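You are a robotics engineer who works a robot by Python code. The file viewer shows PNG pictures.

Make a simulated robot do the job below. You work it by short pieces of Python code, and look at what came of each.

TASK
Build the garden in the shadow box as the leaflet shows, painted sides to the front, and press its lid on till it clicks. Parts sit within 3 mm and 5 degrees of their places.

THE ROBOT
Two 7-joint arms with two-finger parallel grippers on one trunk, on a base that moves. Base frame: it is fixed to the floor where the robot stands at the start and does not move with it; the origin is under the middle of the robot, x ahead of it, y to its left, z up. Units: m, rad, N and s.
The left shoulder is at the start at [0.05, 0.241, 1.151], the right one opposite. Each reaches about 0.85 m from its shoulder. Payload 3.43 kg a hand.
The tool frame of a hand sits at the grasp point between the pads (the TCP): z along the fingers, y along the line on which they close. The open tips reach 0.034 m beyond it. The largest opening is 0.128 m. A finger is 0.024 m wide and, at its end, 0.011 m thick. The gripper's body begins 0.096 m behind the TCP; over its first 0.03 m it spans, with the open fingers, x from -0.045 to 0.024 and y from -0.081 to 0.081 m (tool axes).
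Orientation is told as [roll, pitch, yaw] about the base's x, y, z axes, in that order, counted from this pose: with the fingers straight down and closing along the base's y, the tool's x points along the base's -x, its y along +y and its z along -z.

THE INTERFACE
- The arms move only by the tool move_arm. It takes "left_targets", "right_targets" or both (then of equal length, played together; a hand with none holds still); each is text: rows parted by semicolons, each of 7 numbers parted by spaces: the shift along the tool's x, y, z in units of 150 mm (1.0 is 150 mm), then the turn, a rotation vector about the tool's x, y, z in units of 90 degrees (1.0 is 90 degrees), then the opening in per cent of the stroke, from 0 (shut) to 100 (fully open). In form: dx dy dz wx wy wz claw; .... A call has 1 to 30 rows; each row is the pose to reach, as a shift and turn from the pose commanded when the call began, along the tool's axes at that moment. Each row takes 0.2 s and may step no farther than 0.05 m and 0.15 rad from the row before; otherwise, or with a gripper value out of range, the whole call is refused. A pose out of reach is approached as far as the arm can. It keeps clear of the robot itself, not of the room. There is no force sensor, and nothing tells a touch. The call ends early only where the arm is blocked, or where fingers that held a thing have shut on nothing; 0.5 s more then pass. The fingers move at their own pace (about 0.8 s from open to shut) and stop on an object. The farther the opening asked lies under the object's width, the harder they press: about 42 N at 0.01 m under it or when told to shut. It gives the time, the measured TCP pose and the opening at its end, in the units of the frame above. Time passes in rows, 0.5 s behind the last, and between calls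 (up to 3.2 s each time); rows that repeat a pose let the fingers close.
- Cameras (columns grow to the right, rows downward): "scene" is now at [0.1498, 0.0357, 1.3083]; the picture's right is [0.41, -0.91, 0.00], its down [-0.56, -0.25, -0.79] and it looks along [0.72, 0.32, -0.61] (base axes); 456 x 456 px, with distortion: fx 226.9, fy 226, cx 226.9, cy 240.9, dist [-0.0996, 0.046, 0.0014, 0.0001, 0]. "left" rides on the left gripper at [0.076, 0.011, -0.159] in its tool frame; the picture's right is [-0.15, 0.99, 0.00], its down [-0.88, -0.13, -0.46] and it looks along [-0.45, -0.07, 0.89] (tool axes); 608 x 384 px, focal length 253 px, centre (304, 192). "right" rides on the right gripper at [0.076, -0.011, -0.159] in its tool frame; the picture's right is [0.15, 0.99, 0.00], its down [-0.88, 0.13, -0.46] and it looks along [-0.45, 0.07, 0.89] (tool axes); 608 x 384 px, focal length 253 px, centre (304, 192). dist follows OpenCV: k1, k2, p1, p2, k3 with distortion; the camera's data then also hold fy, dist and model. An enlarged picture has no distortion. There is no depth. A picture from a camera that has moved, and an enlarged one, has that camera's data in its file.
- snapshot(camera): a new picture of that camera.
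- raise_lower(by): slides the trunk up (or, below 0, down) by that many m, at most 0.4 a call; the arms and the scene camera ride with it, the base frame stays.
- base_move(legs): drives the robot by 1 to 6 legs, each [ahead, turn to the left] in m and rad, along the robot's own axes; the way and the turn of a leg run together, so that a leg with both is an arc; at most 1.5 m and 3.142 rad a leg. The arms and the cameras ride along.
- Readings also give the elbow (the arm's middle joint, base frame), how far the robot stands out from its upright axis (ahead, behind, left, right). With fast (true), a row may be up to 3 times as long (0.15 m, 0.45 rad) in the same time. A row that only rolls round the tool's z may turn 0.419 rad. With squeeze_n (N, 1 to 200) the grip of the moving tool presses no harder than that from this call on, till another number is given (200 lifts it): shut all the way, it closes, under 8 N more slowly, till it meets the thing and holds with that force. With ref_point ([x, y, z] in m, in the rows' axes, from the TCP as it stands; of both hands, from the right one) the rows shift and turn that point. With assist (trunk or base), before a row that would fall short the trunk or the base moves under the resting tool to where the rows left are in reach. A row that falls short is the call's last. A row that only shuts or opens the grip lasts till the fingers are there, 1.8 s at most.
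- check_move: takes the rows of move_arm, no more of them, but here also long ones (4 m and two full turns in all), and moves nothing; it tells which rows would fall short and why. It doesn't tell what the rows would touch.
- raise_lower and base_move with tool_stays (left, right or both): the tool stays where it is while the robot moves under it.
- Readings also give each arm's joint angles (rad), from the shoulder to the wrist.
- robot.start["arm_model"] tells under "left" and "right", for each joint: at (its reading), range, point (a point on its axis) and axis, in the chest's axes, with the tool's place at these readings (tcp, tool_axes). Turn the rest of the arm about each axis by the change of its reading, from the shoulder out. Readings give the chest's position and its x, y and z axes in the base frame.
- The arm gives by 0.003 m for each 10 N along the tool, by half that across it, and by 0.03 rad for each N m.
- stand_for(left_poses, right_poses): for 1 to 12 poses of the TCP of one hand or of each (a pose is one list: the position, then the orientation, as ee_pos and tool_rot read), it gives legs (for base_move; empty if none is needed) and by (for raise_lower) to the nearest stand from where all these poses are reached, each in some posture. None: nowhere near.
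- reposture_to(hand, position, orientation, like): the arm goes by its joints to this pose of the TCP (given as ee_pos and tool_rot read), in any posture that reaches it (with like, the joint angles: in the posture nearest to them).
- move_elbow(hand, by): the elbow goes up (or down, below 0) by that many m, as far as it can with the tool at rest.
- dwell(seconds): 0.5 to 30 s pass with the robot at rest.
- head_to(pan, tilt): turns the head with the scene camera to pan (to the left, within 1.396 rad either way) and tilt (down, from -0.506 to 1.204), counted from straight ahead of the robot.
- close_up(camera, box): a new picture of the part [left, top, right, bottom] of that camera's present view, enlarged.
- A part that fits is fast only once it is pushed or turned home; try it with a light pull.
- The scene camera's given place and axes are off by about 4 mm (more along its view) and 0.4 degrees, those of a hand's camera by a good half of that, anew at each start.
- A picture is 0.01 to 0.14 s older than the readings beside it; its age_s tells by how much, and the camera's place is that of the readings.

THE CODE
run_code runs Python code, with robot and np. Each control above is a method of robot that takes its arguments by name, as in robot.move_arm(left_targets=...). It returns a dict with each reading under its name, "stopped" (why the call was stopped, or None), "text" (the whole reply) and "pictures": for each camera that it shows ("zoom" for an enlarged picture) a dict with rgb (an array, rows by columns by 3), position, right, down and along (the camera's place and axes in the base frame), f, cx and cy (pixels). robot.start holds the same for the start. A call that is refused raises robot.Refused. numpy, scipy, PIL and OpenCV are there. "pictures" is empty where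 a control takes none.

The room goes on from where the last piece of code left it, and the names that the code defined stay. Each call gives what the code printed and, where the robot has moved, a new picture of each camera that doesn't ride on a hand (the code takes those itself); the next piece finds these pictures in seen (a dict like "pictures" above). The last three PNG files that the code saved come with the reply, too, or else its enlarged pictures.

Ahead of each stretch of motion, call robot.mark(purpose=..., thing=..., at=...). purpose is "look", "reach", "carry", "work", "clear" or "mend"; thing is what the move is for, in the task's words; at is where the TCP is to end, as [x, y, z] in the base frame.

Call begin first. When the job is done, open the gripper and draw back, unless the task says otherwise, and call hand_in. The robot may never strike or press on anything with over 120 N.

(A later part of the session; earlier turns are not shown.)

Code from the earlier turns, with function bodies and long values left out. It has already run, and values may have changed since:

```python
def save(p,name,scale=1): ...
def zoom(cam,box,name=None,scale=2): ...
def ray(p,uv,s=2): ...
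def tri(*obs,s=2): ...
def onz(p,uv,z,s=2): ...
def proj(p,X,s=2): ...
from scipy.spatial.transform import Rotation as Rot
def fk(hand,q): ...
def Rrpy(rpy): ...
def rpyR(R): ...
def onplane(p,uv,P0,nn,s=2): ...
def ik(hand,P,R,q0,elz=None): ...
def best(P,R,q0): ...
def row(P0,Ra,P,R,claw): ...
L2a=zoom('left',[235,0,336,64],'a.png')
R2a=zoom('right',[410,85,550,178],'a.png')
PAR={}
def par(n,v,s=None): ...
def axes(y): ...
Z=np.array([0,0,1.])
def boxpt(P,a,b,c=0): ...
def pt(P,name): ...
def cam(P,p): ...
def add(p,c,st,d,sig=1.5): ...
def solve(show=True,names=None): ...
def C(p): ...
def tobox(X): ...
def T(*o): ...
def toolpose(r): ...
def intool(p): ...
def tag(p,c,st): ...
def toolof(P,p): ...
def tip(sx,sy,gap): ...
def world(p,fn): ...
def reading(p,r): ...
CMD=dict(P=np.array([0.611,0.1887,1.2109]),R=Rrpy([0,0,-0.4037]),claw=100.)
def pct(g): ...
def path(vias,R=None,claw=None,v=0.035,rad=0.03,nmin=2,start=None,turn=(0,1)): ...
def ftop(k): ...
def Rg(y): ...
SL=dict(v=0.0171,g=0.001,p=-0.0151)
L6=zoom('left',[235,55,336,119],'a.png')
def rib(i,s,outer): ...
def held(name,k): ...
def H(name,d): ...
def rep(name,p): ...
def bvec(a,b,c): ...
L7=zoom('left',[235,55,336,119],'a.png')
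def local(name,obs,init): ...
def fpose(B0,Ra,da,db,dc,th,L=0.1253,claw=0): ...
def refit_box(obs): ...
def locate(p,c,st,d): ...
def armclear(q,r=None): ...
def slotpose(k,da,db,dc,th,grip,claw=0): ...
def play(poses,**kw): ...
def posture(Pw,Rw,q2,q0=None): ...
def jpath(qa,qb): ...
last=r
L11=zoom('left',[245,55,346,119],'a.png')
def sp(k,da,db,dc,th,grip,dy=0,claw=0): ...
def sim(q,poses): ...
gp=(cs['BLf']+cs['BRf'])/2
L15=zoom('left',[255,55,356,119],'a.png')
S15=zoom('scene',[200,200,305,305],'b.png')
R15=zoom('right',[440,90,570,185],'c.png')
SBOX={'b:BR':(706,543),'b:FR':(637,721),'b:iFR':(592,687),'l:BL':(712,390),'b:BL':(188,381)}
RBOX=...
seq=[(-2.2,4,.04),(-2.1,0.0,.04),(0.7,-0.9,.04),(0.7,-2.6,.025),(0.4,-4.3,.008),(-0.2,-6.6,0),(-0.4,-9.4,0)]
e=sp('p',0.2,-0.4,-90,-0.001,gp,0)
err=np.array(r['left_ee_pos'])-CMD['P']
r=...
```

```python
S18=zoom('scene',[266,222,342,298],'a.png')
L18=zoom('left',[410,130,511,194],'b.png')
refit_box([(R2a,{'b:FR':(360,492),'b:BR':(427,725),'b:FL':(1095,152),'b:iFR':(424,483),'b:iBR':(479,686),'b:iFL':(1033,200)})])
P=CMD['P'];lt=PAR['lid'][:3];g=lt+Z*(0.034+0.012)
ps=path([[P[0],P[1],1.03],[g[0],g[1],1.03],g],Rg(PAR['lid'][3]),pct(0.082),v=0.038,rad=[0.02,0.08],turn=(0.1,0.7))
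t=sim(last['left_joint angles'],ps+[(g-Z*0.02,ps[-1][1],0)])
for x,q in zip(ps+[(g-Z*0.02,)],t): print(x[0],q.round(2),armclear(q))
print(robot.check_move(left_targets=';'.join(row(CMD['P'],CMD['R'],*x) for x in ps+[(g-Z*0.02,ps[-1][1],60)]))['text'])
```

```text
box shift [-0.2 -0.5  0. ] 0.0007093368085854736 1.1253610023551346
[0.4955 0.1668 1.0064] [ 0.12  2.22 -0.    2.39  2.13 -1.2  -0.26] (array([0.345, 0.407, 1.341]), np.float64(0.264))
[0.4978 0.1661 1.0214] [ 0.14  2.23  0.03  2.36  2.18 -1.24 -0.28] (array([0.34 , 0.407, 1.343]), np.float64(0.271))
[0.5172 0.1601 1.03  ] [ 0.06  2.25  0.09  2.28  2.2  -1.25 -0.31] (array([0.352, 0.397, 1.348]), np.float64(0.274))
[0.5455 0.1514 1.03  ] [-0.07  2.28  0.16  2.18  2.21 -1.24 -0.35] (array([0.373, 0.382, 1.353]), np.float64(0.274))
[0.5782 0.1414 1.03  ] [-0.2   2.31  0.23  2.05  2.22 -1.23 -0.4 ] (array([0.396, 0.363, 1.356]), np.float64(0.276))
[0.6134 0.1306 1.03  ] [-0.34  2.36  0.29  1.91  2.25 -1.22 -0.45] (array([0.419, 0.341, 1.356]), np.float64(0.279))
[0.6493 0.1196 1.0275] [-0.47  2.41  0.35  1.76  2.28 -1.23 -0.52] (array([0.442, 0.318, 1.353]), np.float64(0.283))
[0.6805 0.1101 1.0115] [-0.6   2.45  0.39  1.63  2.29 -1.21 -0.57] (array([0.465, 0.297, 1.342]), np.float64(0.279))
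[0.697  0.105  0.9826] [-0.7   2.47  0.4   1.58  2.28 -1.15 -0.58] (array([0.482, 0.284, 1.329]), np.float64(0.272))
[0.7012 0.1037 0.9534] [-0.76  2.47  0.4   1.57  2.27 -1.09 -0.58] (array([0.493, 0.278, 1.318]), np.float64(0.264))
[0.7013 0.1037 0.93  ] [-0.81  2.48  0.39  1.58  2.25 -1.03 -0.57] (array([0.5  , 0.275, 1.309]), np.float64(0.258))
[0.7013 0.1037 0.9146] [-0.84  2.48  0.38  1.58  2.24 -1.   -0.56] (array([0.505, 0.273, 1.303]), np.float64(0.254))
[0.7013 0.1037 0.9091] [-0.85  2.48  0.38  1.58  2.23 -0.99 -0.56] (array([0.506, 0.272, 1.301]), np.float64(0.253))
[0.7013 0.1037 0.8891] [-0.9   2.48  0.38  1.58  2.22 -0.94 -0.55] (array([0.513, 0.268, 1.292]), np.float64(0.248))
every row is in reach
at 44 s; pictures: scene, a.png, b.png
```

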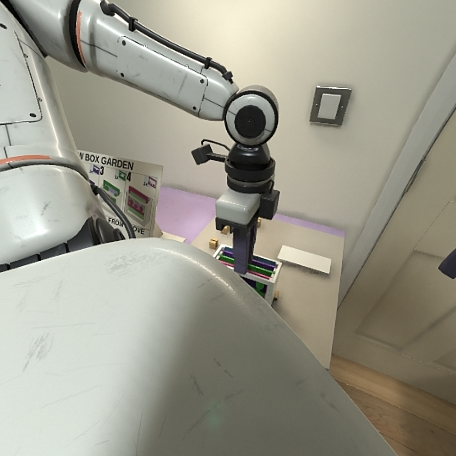

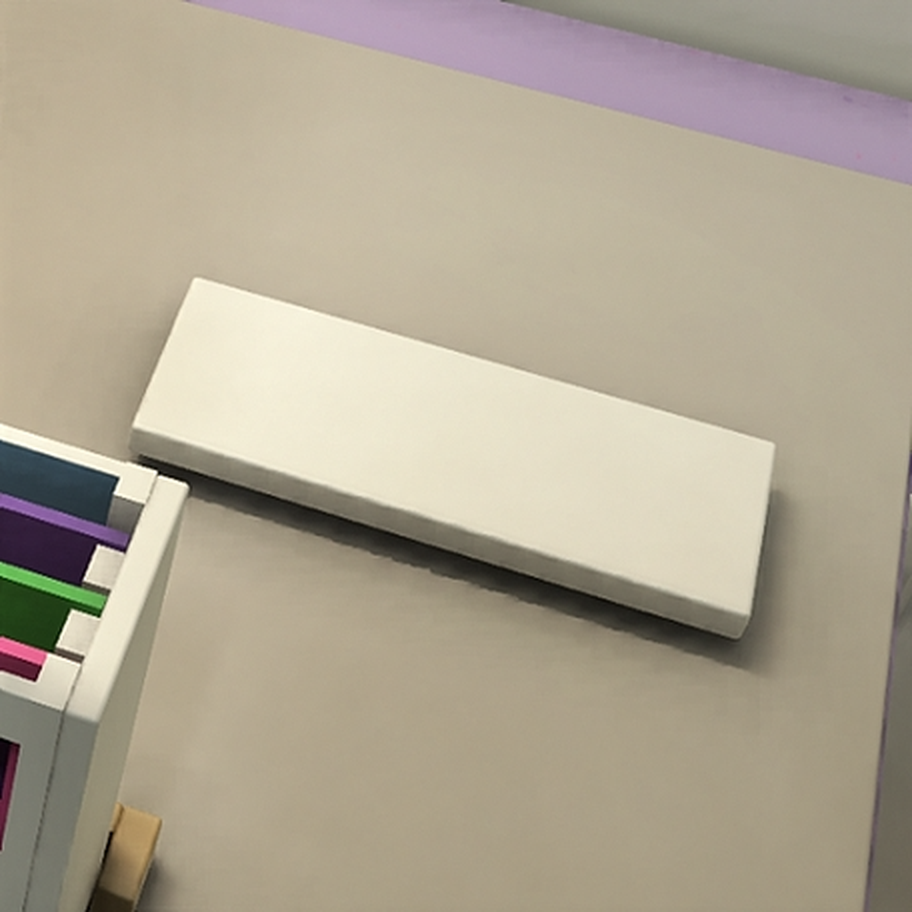

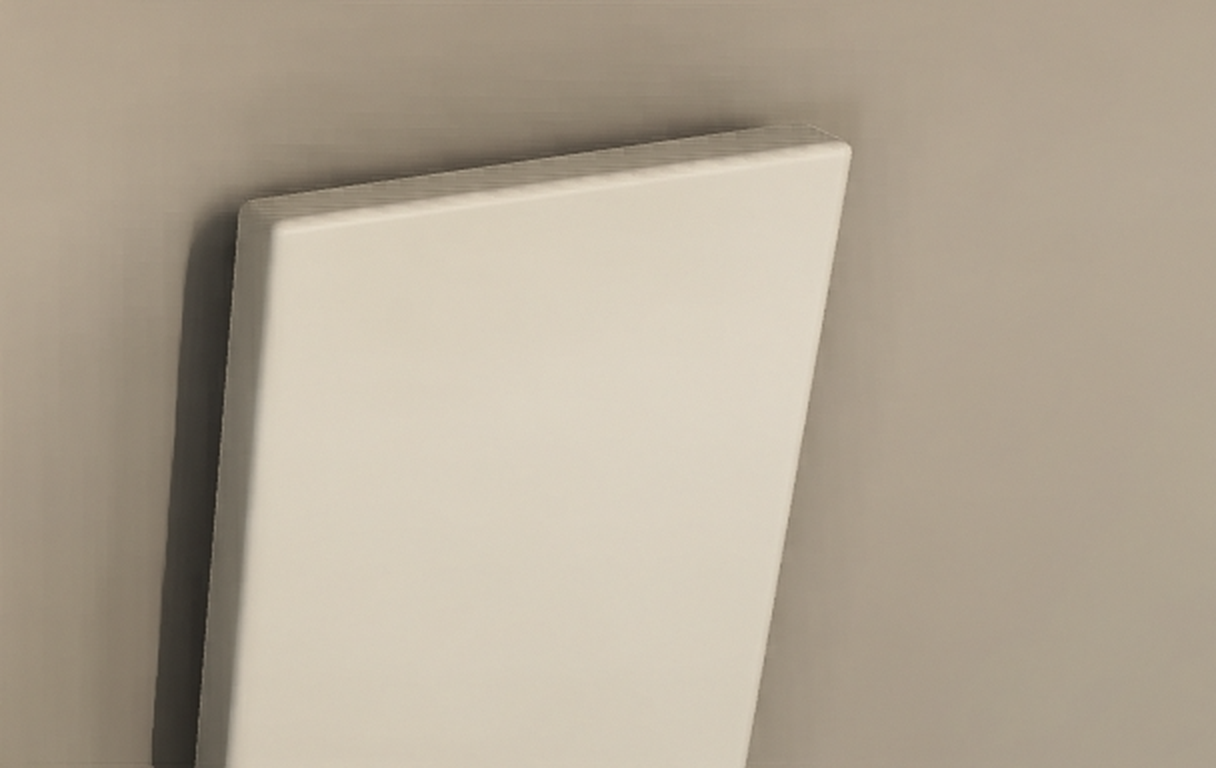

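```python
locate(S18,'scene','S18',{'l:BL':(195,277),'l:BR':(775,443),'l:FR':(749,617),'l:FL':(131,428),'b:BR':(190,485),'b:FR':(97,724)})
nl,wl=axes(PAR['lid'][3])
for uv in [(742,640),(133,451)]: print('thick',(onplane(C(S18),uv,pt(PAR,'l:FR'),nl)-pt(PAR,'l:FR'))[2])
g=lt+Z*(0.034-0.0055)
ps=path([[P[0],P[1],1.03],[g[0],g[1],1.03],g],Rg(PAR['lid'][3]),pct(0.082),v=0.036,rad=[0.02,0.08],turn=(0.1,0.7))
robot.mark(purpose='reach',thing='lid',at=list(map(float,g)))
r=play(ps)
L19=zoom('left',[190,55,410,245],'a.png')
S19=zoom('scene',[266,222,342,298],'b.png')
```

```text
res 0.8
thick -0.007007886087880055
thick -0.007032465287544198
rows 15 stopped None pos [0.7016, 0.103, 0.8918] rot [0.001, 0.002, -1.336] gap 0.0819 q [-0.949, 2.395, 0.518, 1.578, 2.084, -1.033, -0.485] chest [0.108, -0.0228, 1.15]
   cmd [0.7013 0.1037 0.8916] [ 0.      0.     -1.3328]
   elbow [0.5148, 0.287, 1.2732]
at 48 s; pictures: scene, a.png, b.png
```

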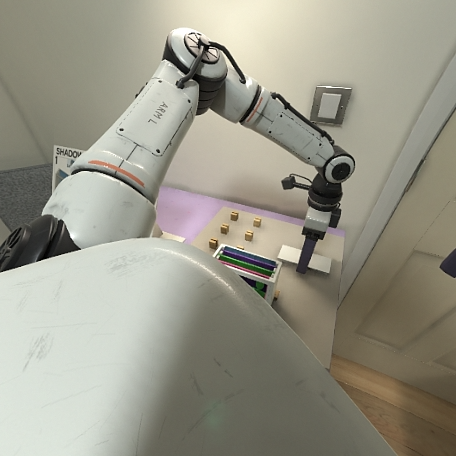

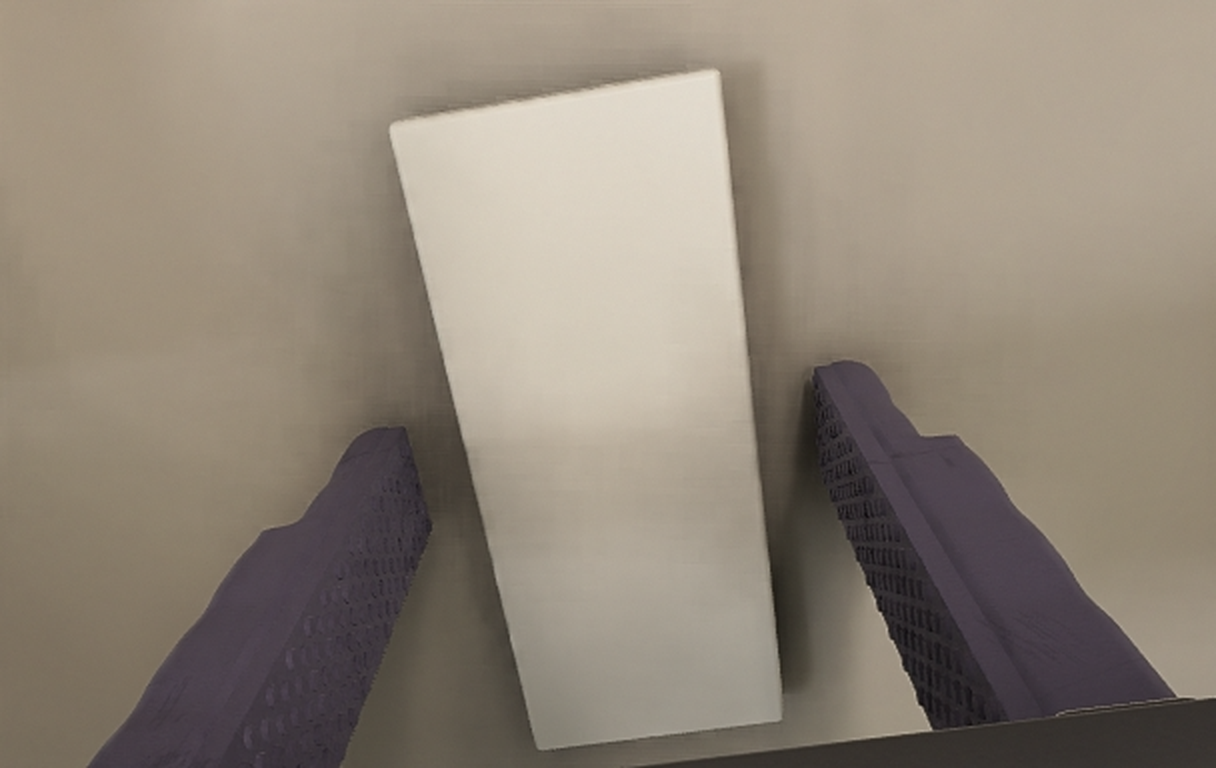

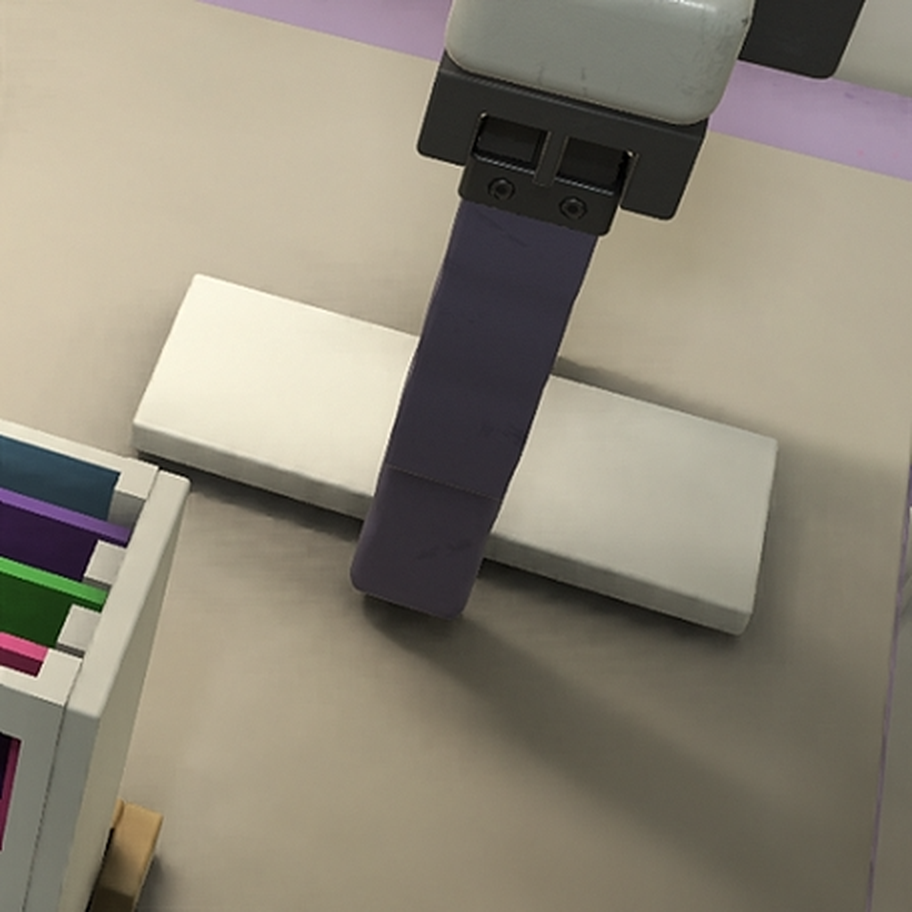

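```python
locate(L19,'left','L19',{'l:FL':(388,124),'l:BL':(720,68),'l:FR':(537,751),'l:BR':(782,720)})
a,R=toolof(PAR,L19);print(a,rpyR(R))
for k in ['FL','BL','FR','BR']: print(k,R.T@(pt(PAR,'l:'+k)-a)*1000)
print(proj(C(intool(L19)),np.array([tip(1,-1,.0819)(PAR),tip(-1,-1,.0819)(PAR),tip(1,1,.0819)(PAR)])))
```

```text
res 1.7
[0.7016 0.1038 0.8906] [ 0.0038  0.0011 -1.3338]
FL [ 68.207  -29.4453  27.4467]
BL [68.2622 28.4373 27.6658]
FR [-68.4717 -29.3144  27.2928]
BR [-68.4165  28.5681  27.5118]
[[404.8752 426.068 ]
 [431.8082 528.6823]
 [814.6759 367.1134]]
at 48 s; pictures: none, as the robot has not moved
```

```python
r=play([(CMD['P'],CMD['R'],0)],squeeze_n=45)
assert 0.053<r['left_finger_gap']<0.059
SL['l']=0.0;gl=np.array([0,0,0.0275])
hov,Rh,_=slotpose('l',0,0,17,0,gl);P=CMD['P']
ps=path([[P[0],P[1],1.035],[hov[0],hov[1],1.035],hov],Rh,0,v=0.036,rad=[0.07,0.03],turn=(0.2,0.9))
robot.mark(purpose='carry',thing='lid',at=list(map(float,slotpose('l',0,0,8,0,gl)[0])))
r=play(ps)
L20=zoom('left',[190,55,410,245],'a.png')
S20=zoom('scene',[208,224,288,304],'b.png')
R20=zoom('right',[440,90,570,185],'c.png')
```

```text
rows 1 stopped None pos [0.7016, 0.103, 0.8918] rot [-0.001, 0.002, -1.334] gap 0.0569 q [-0.949, 2.395, 0.518, 1.578, 2.086, -1.033, -0.485] chest [0.108, -0.0229, 1.15]
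   cmd [0.7013 0.1037 0.8916] [ 0.      0.     -1.3328]
   elbow [0.5148, 0.287, 1.2732]
rows 14 stopped None pos [0.51, 0.172, 1.0074] rot [-0.001, 0.002, -1.334] gap 0.0569 q [0.019, 1.901, 0.215, 2.334, 1.969, -1.51, -0.147] chest [0.1081, -0.0228, 1.1503]
   cmd [0.5096 0.1705 1.0092] [ 0.      0.     -1.3313]
   elbow [0.3807, 0.4394, 1.2551]
at 52 s; pictures: scene, a.png, b.png, c.png
```

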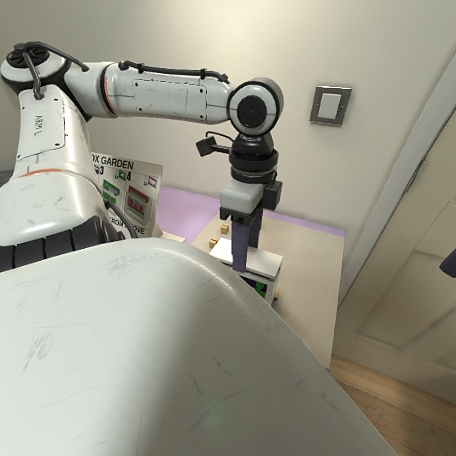

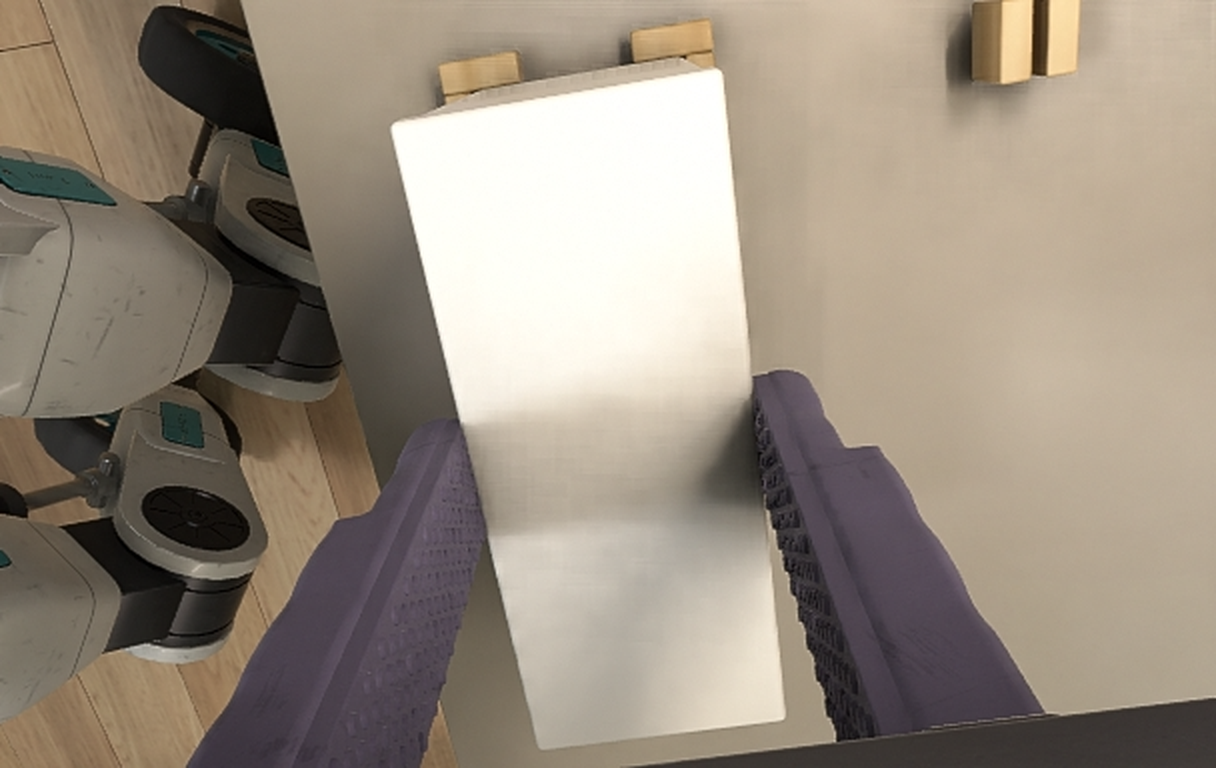

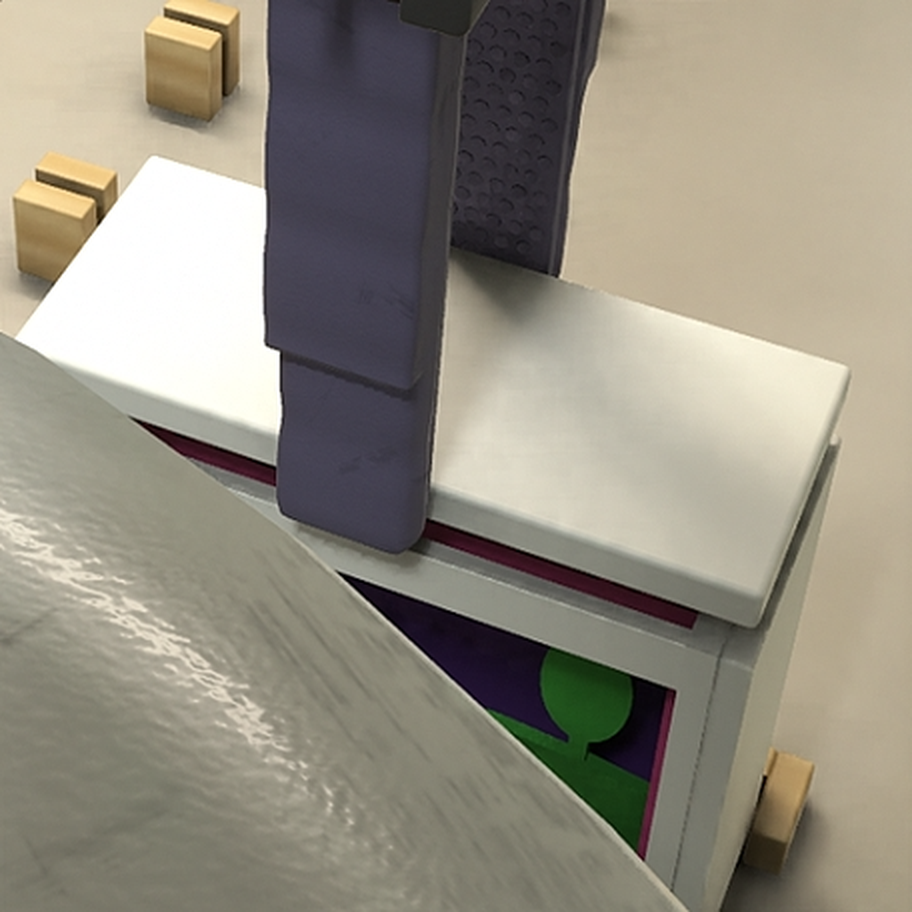

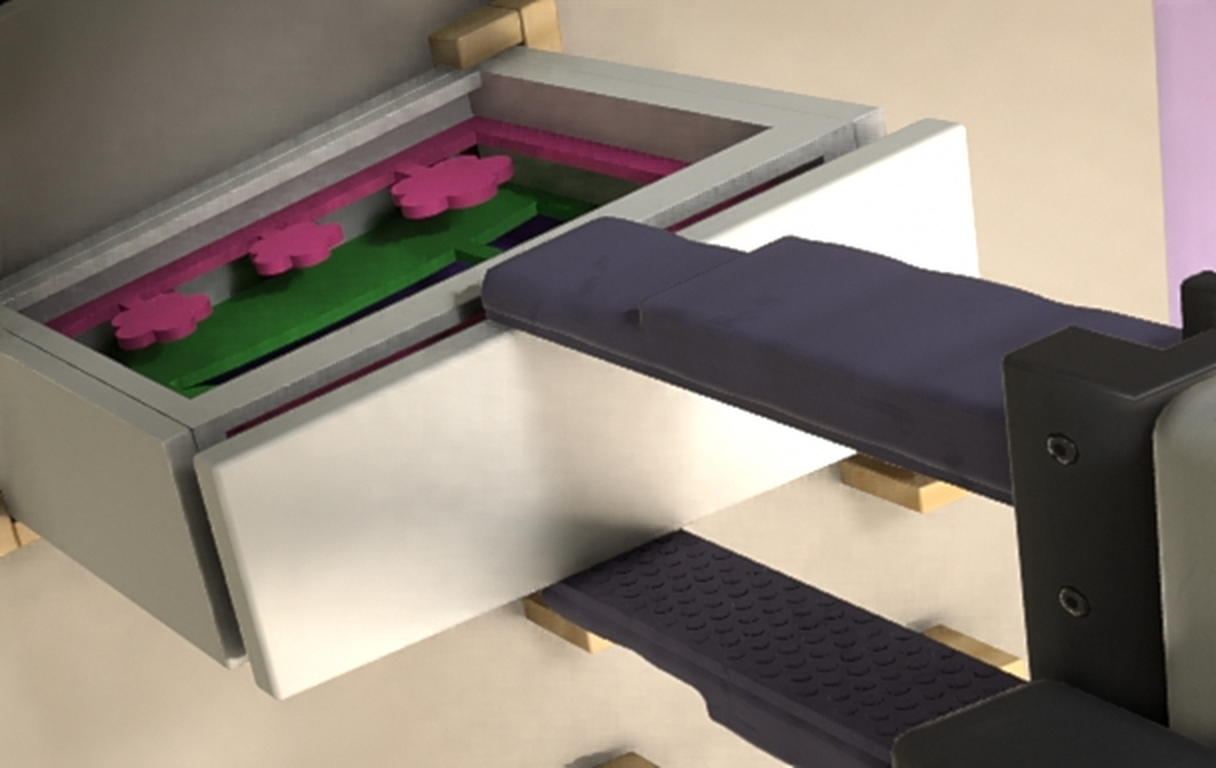

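```python
L20b=zoom('left',[225,45,366,135],'a.png')
R20b=zoom('right',[420,125,521,189],'b.png')
S20b=zoom('scene',[240,235,316,311],'c.png')
```

```text
at 52 s; pictures: a.png, b.png, c.png
```

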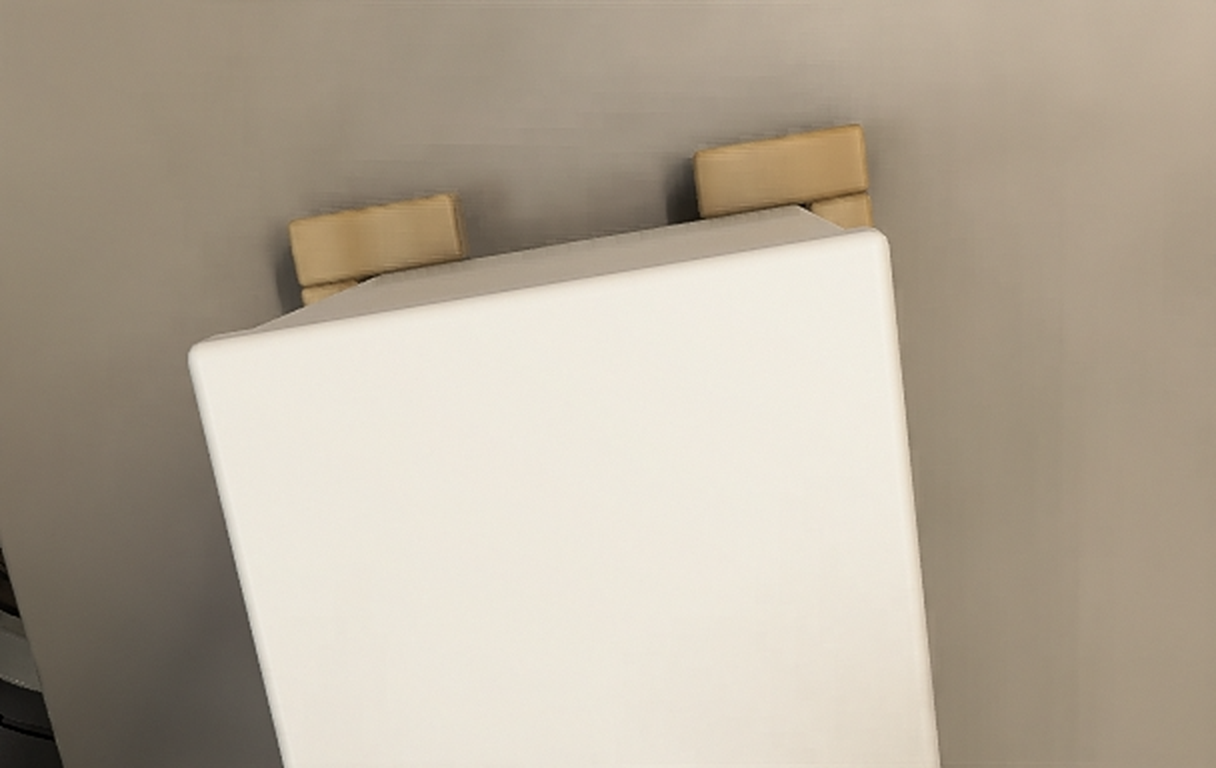

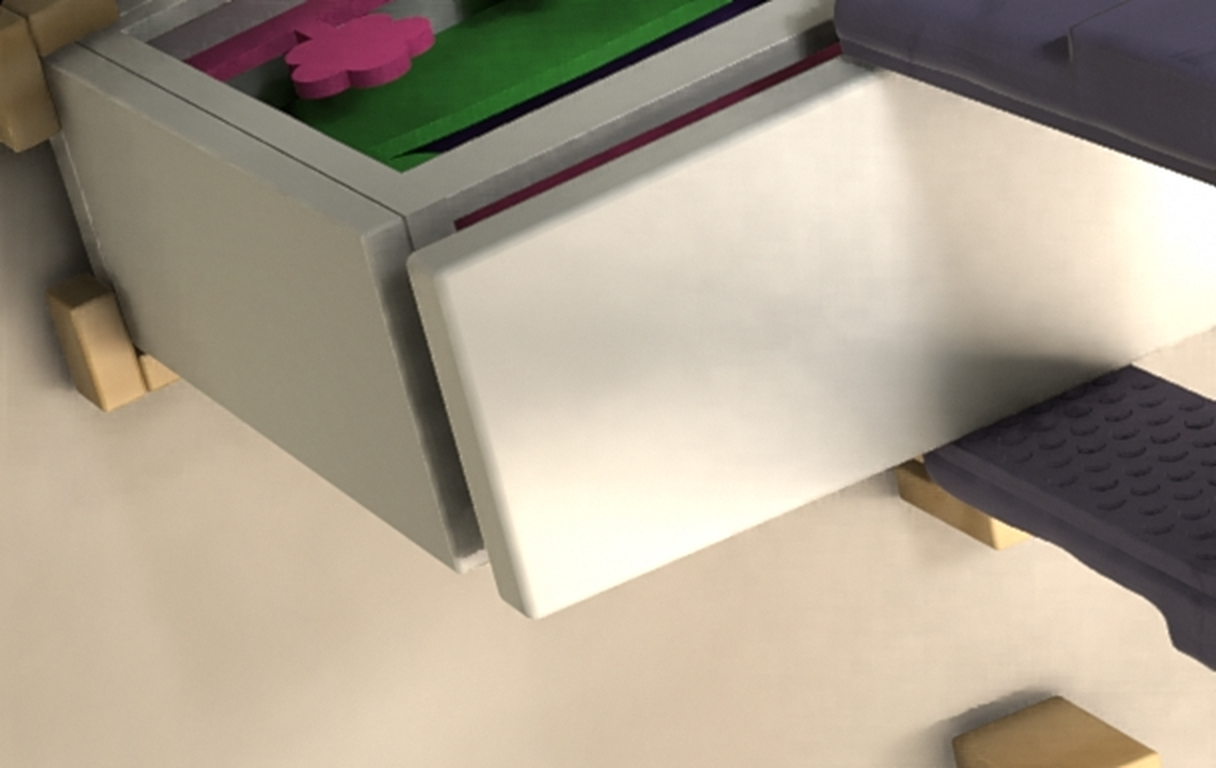

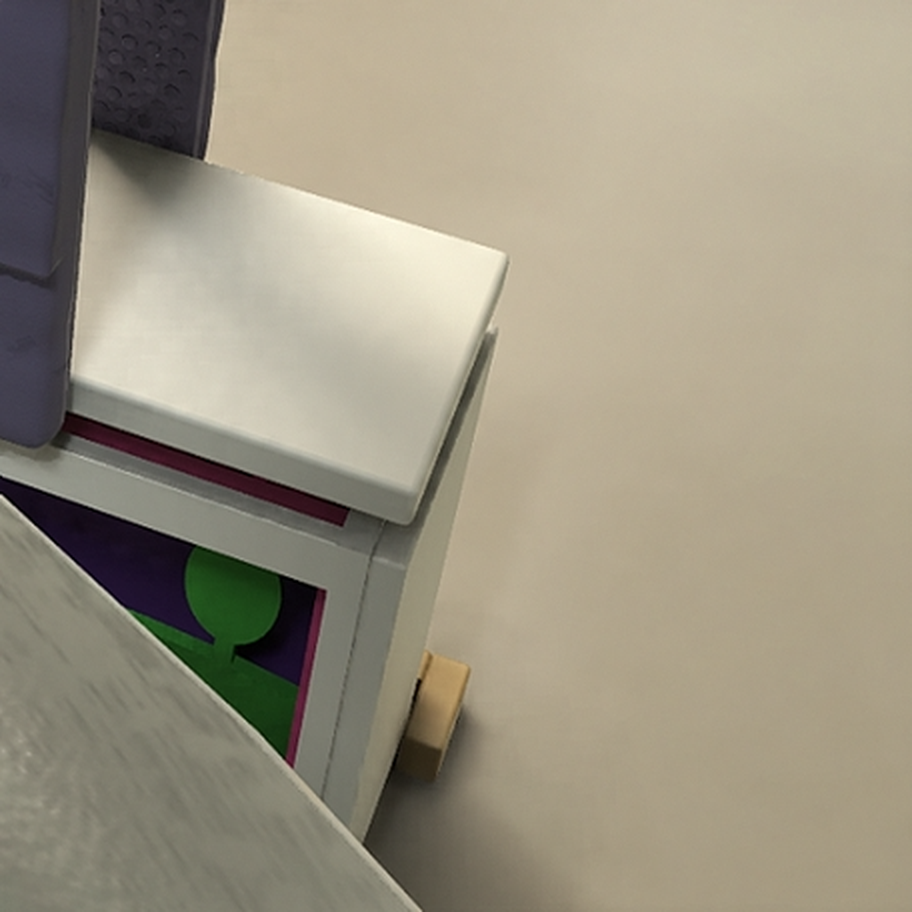

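```python
c1,e1=tri((C(L6),(270,185)),(C(L7),(245,181)),(C(L11),(254,109)),(C(L15),(294,86)),(C(L2a),(514,89)))
c2,e2=tri((C(L6),(711,113)),(C(L7),(692,104)),(C(L11),(706,34)),(C(L15),(745,4)),(C(L2a),(791,406)))
c3,e3=tri((C(L6),(895,81)),(C(L7),(878,72)),(C(L11),(894,2)),(C(L2a),(896,528)))
print(tobox(c1),e1,tobox(c2),e2,tobox(c3),e3)
zc=PAR['fdim'][3]+0.012
c1,c2,c3=[onz(C(L6),uv,zc) for uv in [(270,185),(711,113),(895,81)]];print(tobox(c1),tobox(c2),tobox(c3))
K=lambda x:(lambda P:x)
def hl(name,k,low=0):
    def g(P):
        h=P[name];d=P['ldim']
        return boxpt(P,*(Rot.from_rotvec(h[3:]).apply([d[0]*(1 if k[0]=='B' else -1),d[1]*(1 if k[1]=='L' else -1),-0.007*low])+h[:3]))
    return g
n='hl'
local(n,[(L20,'left','L20',{hl(n,'FL'):(390,124),hl(n,'BL'):(722,68),hl(n,'FR'):(540,750),hl(n,'BR'):(786,719)}),
 (L20b,'left','L20',{K(c1):(288,222),K(c2):(693,153),K(c3):(862,123),hl(n,'FL'):(185,346),hl(n,'BL'):(887,230)}),
 (S20,'scene','S20',{hl(n,'BL'):(153,154),hl(n,'BR'):(851,368),hl(n,'FR'):(766,598),hl(n,'FL'):(14,341),hl(n,'FR',1):(757,629),'b:BR':(841,438),'b:FR':(751,668),'b:iFR':(693,627)}),
 (R20,'right','R20',{hl(n,'FL'):(965,124),hl(n,'FR'):(214,469),hl(n,'BR'):(278,702),hl(n,'FR',1):(193,455),hl(n,'FL',1):(925,117),'b:FR':(162,442),'b:BR':(227,669),'b:FL':(882,106),'b:iFR':(225,432),'b:iFL':(822,155)}),
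 (R20b,'right','R20',{hl(n,'FR'):(437,275),hl(n,'BR'):(532,622),hl(n,'FR',1):(406,256),'b:FR':(361,237),'b:BR':(458,574),'b:iFR':(454,222)})],[0,0,0.016,0,0,0])
for k in ['FL','BL','FR','BR']: print(k,tobox(hl(n,k)(PAR)))
a,R=toolof(PAR,L20);print('tool',tobox(a),rpyR(R),'cmd',tobox(CMD['P']),rpyR(CMD['R']))
```

```text
[ -37.5   76.9 -105.2] [0.2, 0.3, 0.1, 0.0, 0.1] [  15.8   76.9 -106.6] [0.2, 0.2, 0.1, 0.3, 0.2] [  37.7   76.9 -103.3] [0.1, 0.1, 0.2, 0.2]
[ -36.9   77.1 -101.5] [  16.    76.8 -101.5] [  37.8   76.8 -101.5]
hl [ 1.1724  0.9624 16.2816  1.6082  6.79   -0.1313] max res 4.8
FL [-27.8  69.3  16.6]
BL [30.1 69.3 16.2]
FR [-27.8 -67.4  16.4]
BR [ 30.1 -67.4  16. ]
tool [ 1.1  0.9 43.9] [ 0.0003  0.0032 -1.3343] cmd [ 0.   0.  44.5] [ 0.      0.     -1.3313]
at 52 s; pictures: none, as the robot has not moved
```

```python
P=CMD['P'];R=CMD['R']
r=play([(P+bvec(-0.8,-0.7,-1.5),R,0),(P+bvec(-1.1,-0.9,-3.3),R,0)])
L21=zoom('left',[225,45,366,135],'a.png')
S21=zoom('scene',[208,224,288,304],'b.png')
R21=zoom('right',[440,90,570,185],'c.png')
```

```text
rows 2 stopped None pos [0.5092, 0.1702, 1.0047] rot [0.001, 0.002, -1.334] gap 0.0569 q [0.016, 1.901, 0.215, 2.342, 1.963, -1.501, -0.14] chest [0.1081, -0.0228, 1.1503]
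   cmd [0.5088 0.1694 1.0059] [ 0.      0.     -1.3313]
   elbow [0.3807, 0.4394, 1.2551]
at 53 s; pictures: scene, a.png, b.png, c.png
```

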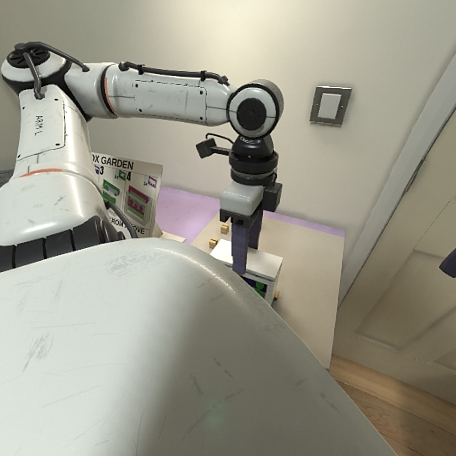

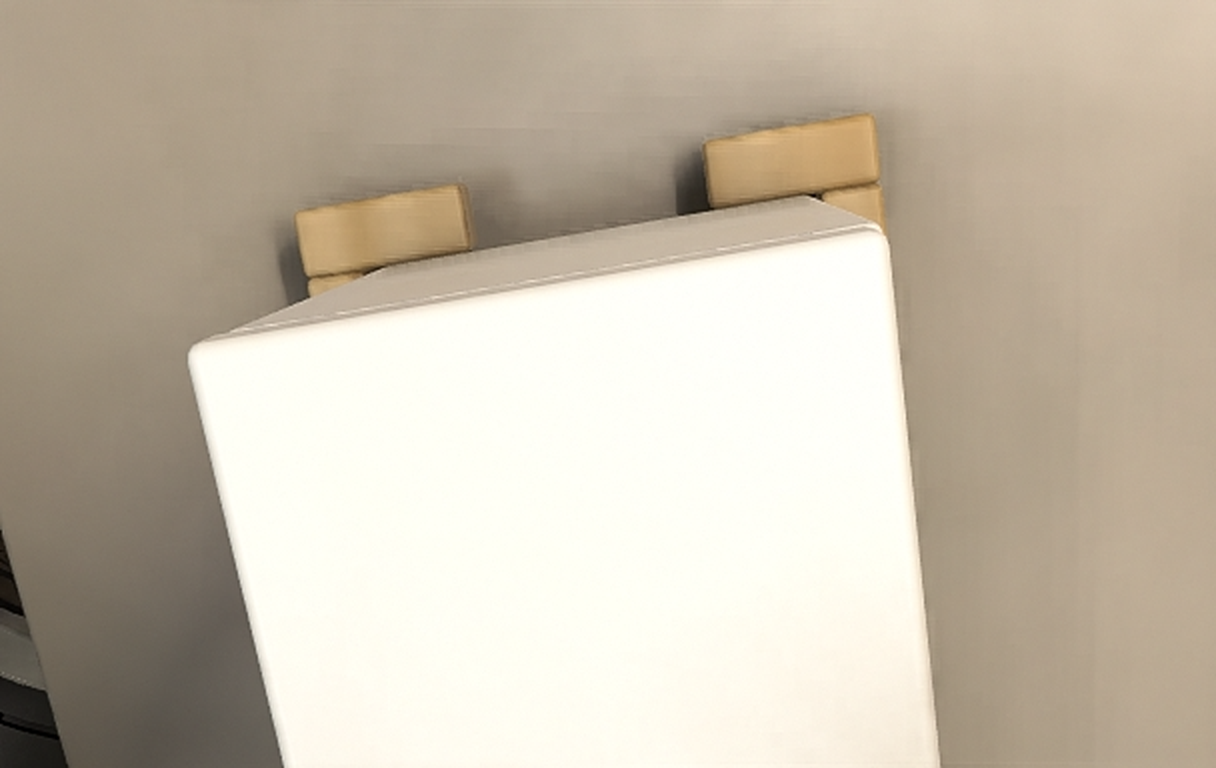

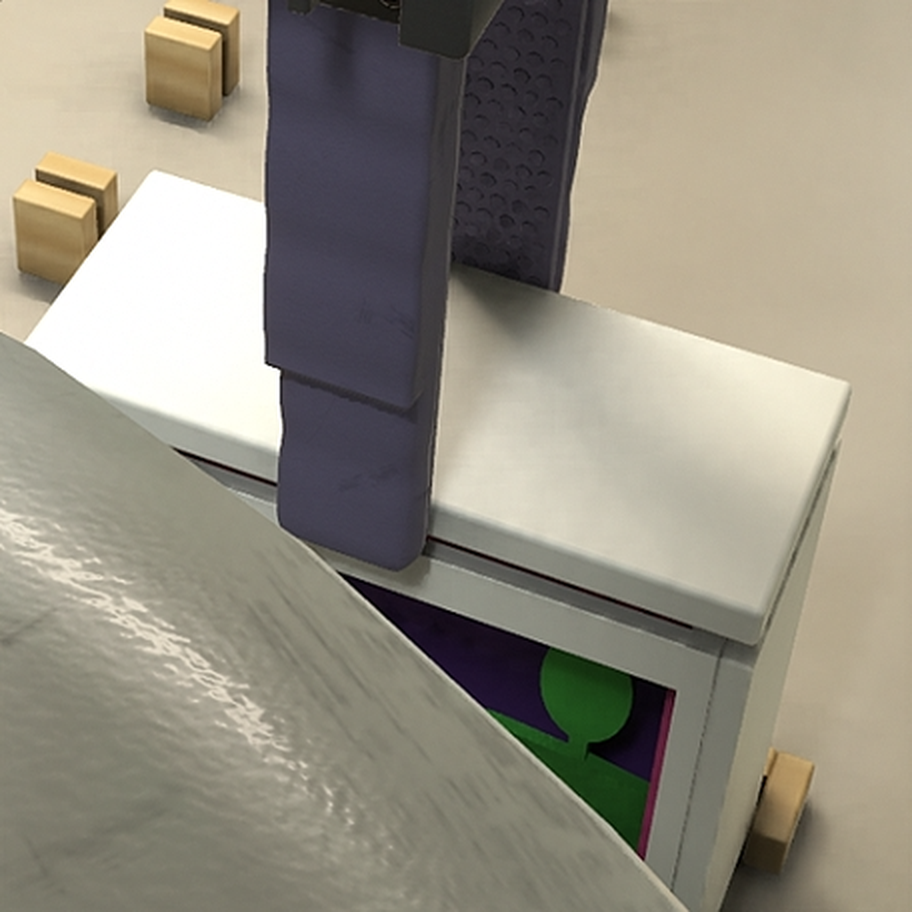

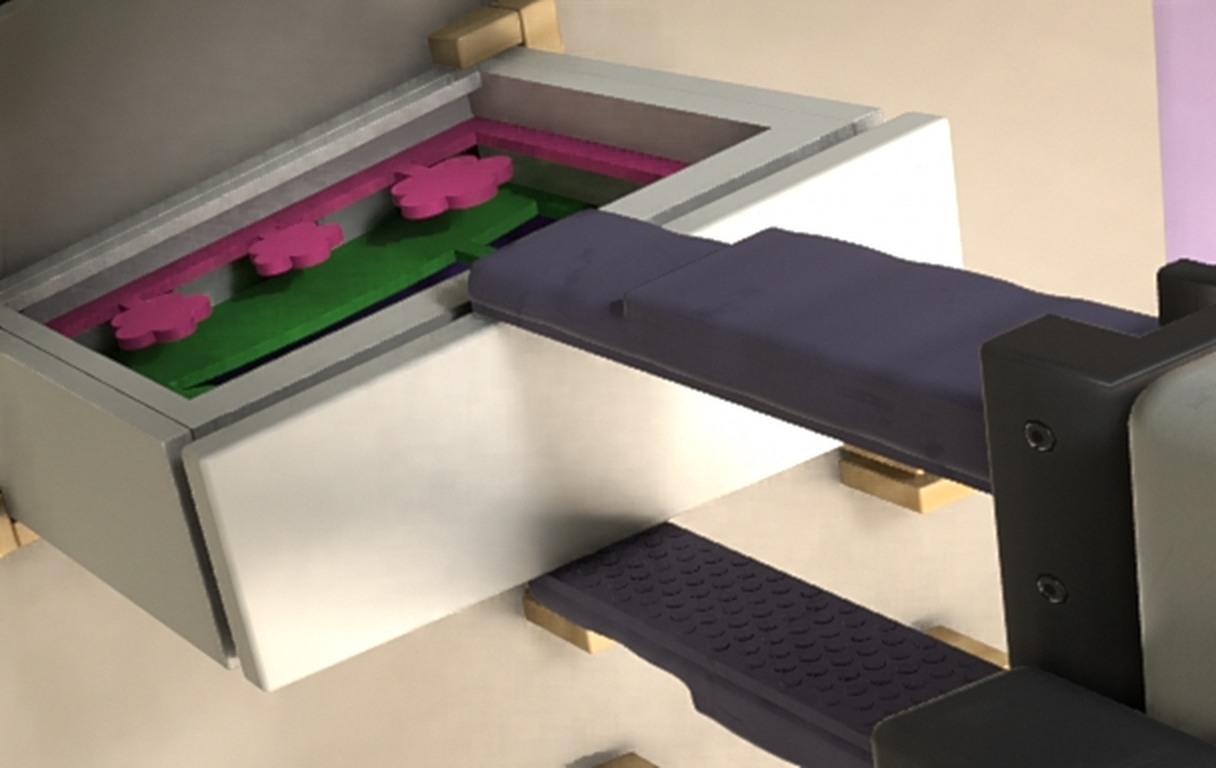

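```python
n='hl2'
local(n,[(L21,'left','L21',{K(c1):(293,212),K(c2):(702,142),K(c3):(874,112),hl(n,'FL'):(185,346),hl(n,'BL'):(887,230),'b:BL':(877,222)}),
 (S21,'scene','S21',{hl(n,'BL'):(156,168),hl(n,'BR'):(852,383),hl(n,'FR'):(766,614),hl(n,'FR',1):(757,645),'b:BR':(841,438),'b:FR':(751,668),'b:iFR':(693,627)}),
 (R21,'right','R21',{hl(n,'FL'):(947,118),hl(n,'FR'):(201,461),hl(n,'BR'):(265,694),hl(n,'FR',1):(181,448),hl(n,'FL',1):(907,111),'b:FR':(162,442),'b:BR':(227,669),'b:FL':(882,106),'b:iFR':(225,432),'b:iFL':(822,155)})],[0,0,0.013,0,0,0])
for k in ['FL','BL','FR','BR']: print(k,tobox(hl(n,k)(PAR)))
print(proj(C(L21),np.array([pt(PAR,'b:FL'),pt(PAR,'b:BL')])))
a,R=toolof(PAR,L21);print('tool',tobox(a),rpyR(R),'cmd',tobox(CMD['P']),rpyR(CMD['R']))
```

```text
hl2 [-0.3836 -0.028  14.0228 -0.8872  5.2677 -0.3693] max res 5.0
FL [-29.3  68.3  14.1]
BL [28.6 68.3 13.8]
FR [-29.3 -68.4  14.2]
BR [ 28.5 -68.4  13.9]
[[223.429  331.6785]
 [875.7941 222.2225]]
tool [-0.4 -0.  41.4] [ 0.0019  0.0024 -1.3337] cmd [-1.1 -0.9 41.2] [ 0.      0.     -1.3313]
at 53 s; pictures: none, as the robot has not moved
```

```python
P=CMD['P'];R=CMD['R']
r=play([(P+bvec(0.2,0,-2),R,0),(P+bvec(0.3,0,-4.5),R,0),(P+bvec(0.3,0,-7),R,0)])
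L22=zoom('left',[225,45,366,135],'a.png')
S22=zoom('scene',[208,224,288,304],'b.png')
R22=zoom('right',[440,90,570,185],'c.png')
```

```text
rows 3 stopped None pos [0.5101, 0.1693, 1.0005] rot [0.001, 0.004, -1.336] gap 0.0569 q [-0.002, 1.902, 0.211, 2.342, 1.95, -1.489, -0.14] chest [0.1089, -0.021, 1.1507]
   cmd [0.5091 0.1694 0.9989] [ 0.      0.     -1.3313]
   elbow [0.3814, 0.44, 1.257]
at 54 s; pictures: scene, a.png, b.png, c.png
```

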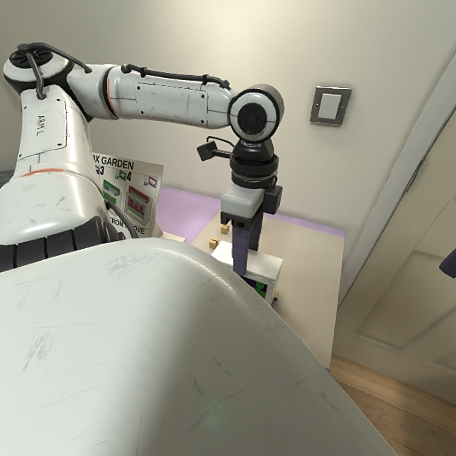

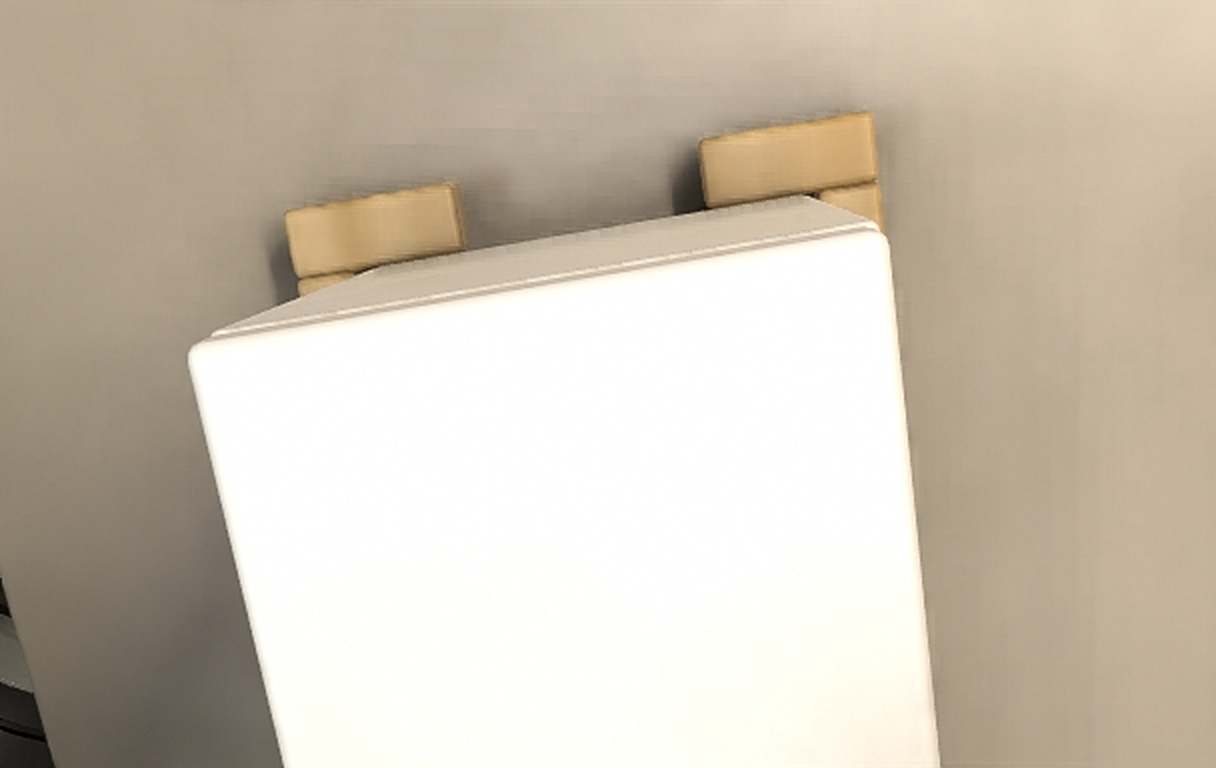

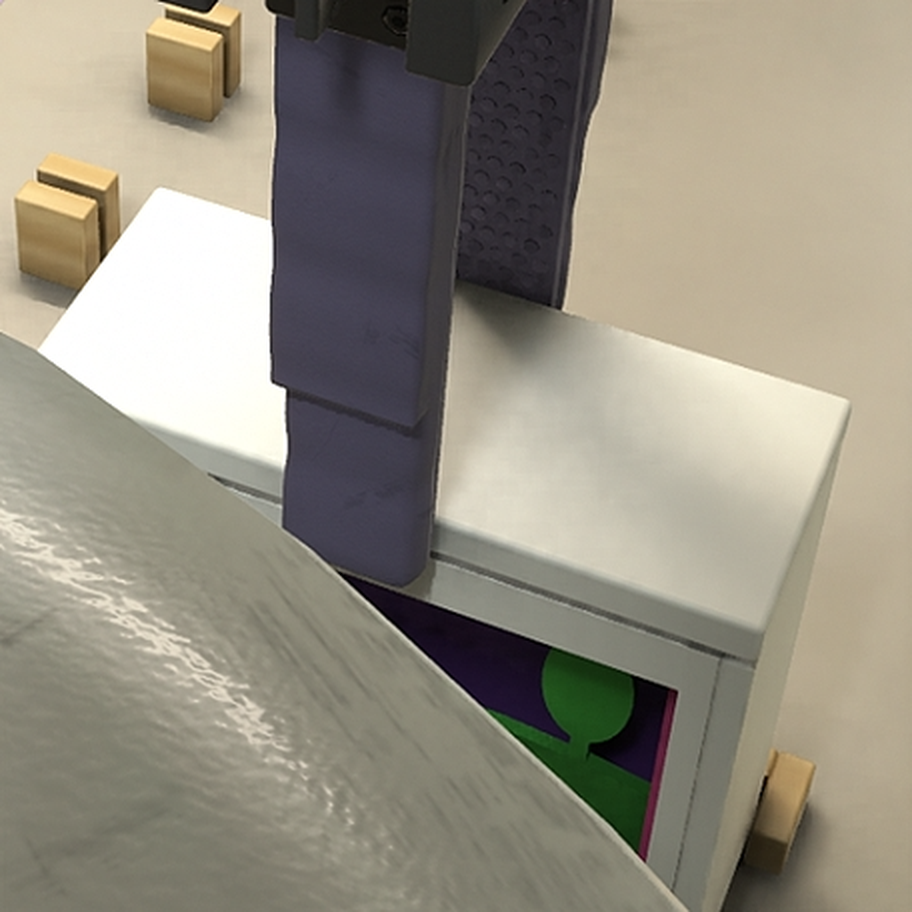

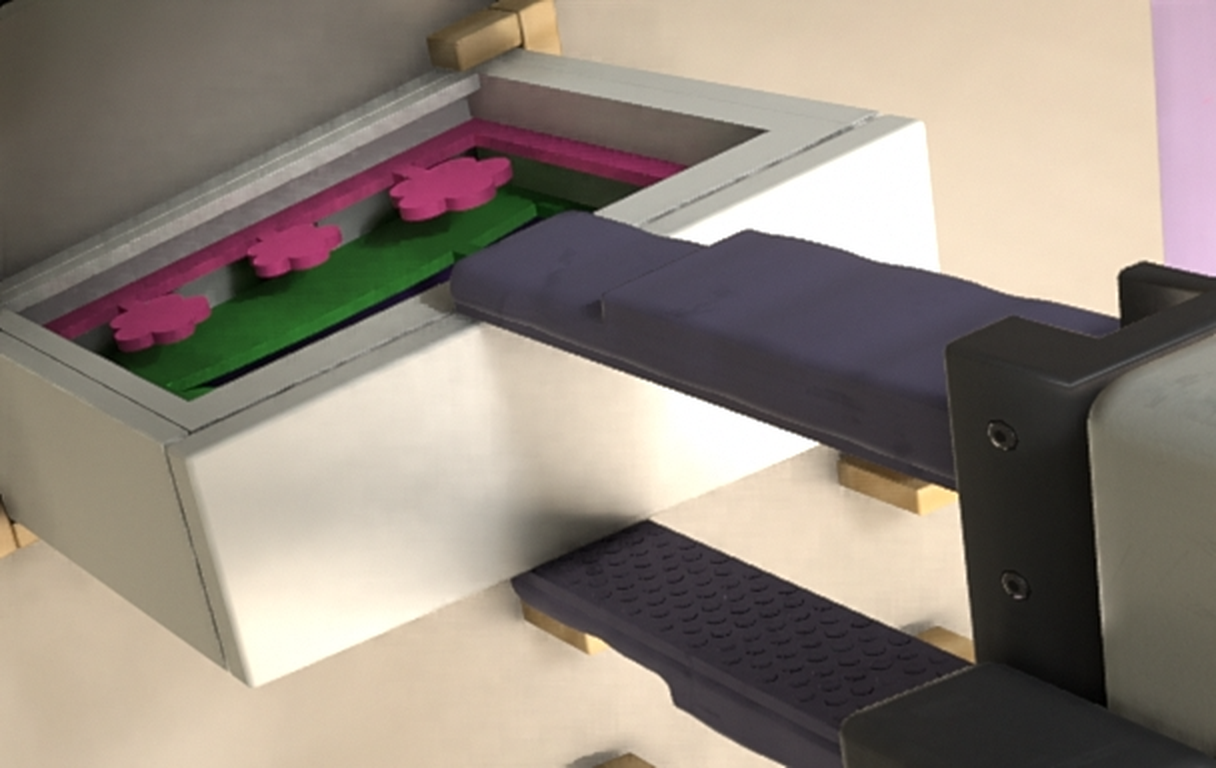

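```python
Pseat=CMD['P'].copy();R=CMD['R']
robot.mark(purpose='work',thing='lid',at=list(map(float,Pseat)))
r=play([(Pseat+bvec(0,0.2,-d),R,0) for d in (2.5,5.5,8)])
L23=zoom('left',[225,45,366,135],'a.png')
S23=zoom('scene',[208,224,288,304],'b.png')
R23=zoom('right',[440,90,570,185],'c.png')
```

```text
rows 3 stopped None pos [0.509, 0.1698, 0.9997] rot [0.002, 0.002, -1.334] gap 0.0569 q [-0.002, 1.895, 0.204, 2.342, 1.943, -1.487, -0.141] chest [0.1083, -0.0225, 1.1509]
   cmd [0.509  0.1696 0.9909] [ 0.      0.     -1.3313]
   elbow [0.3862, 0.4428, 1.2543]
at 55 s; pictures: scene, a.png, b.png, c.png
```

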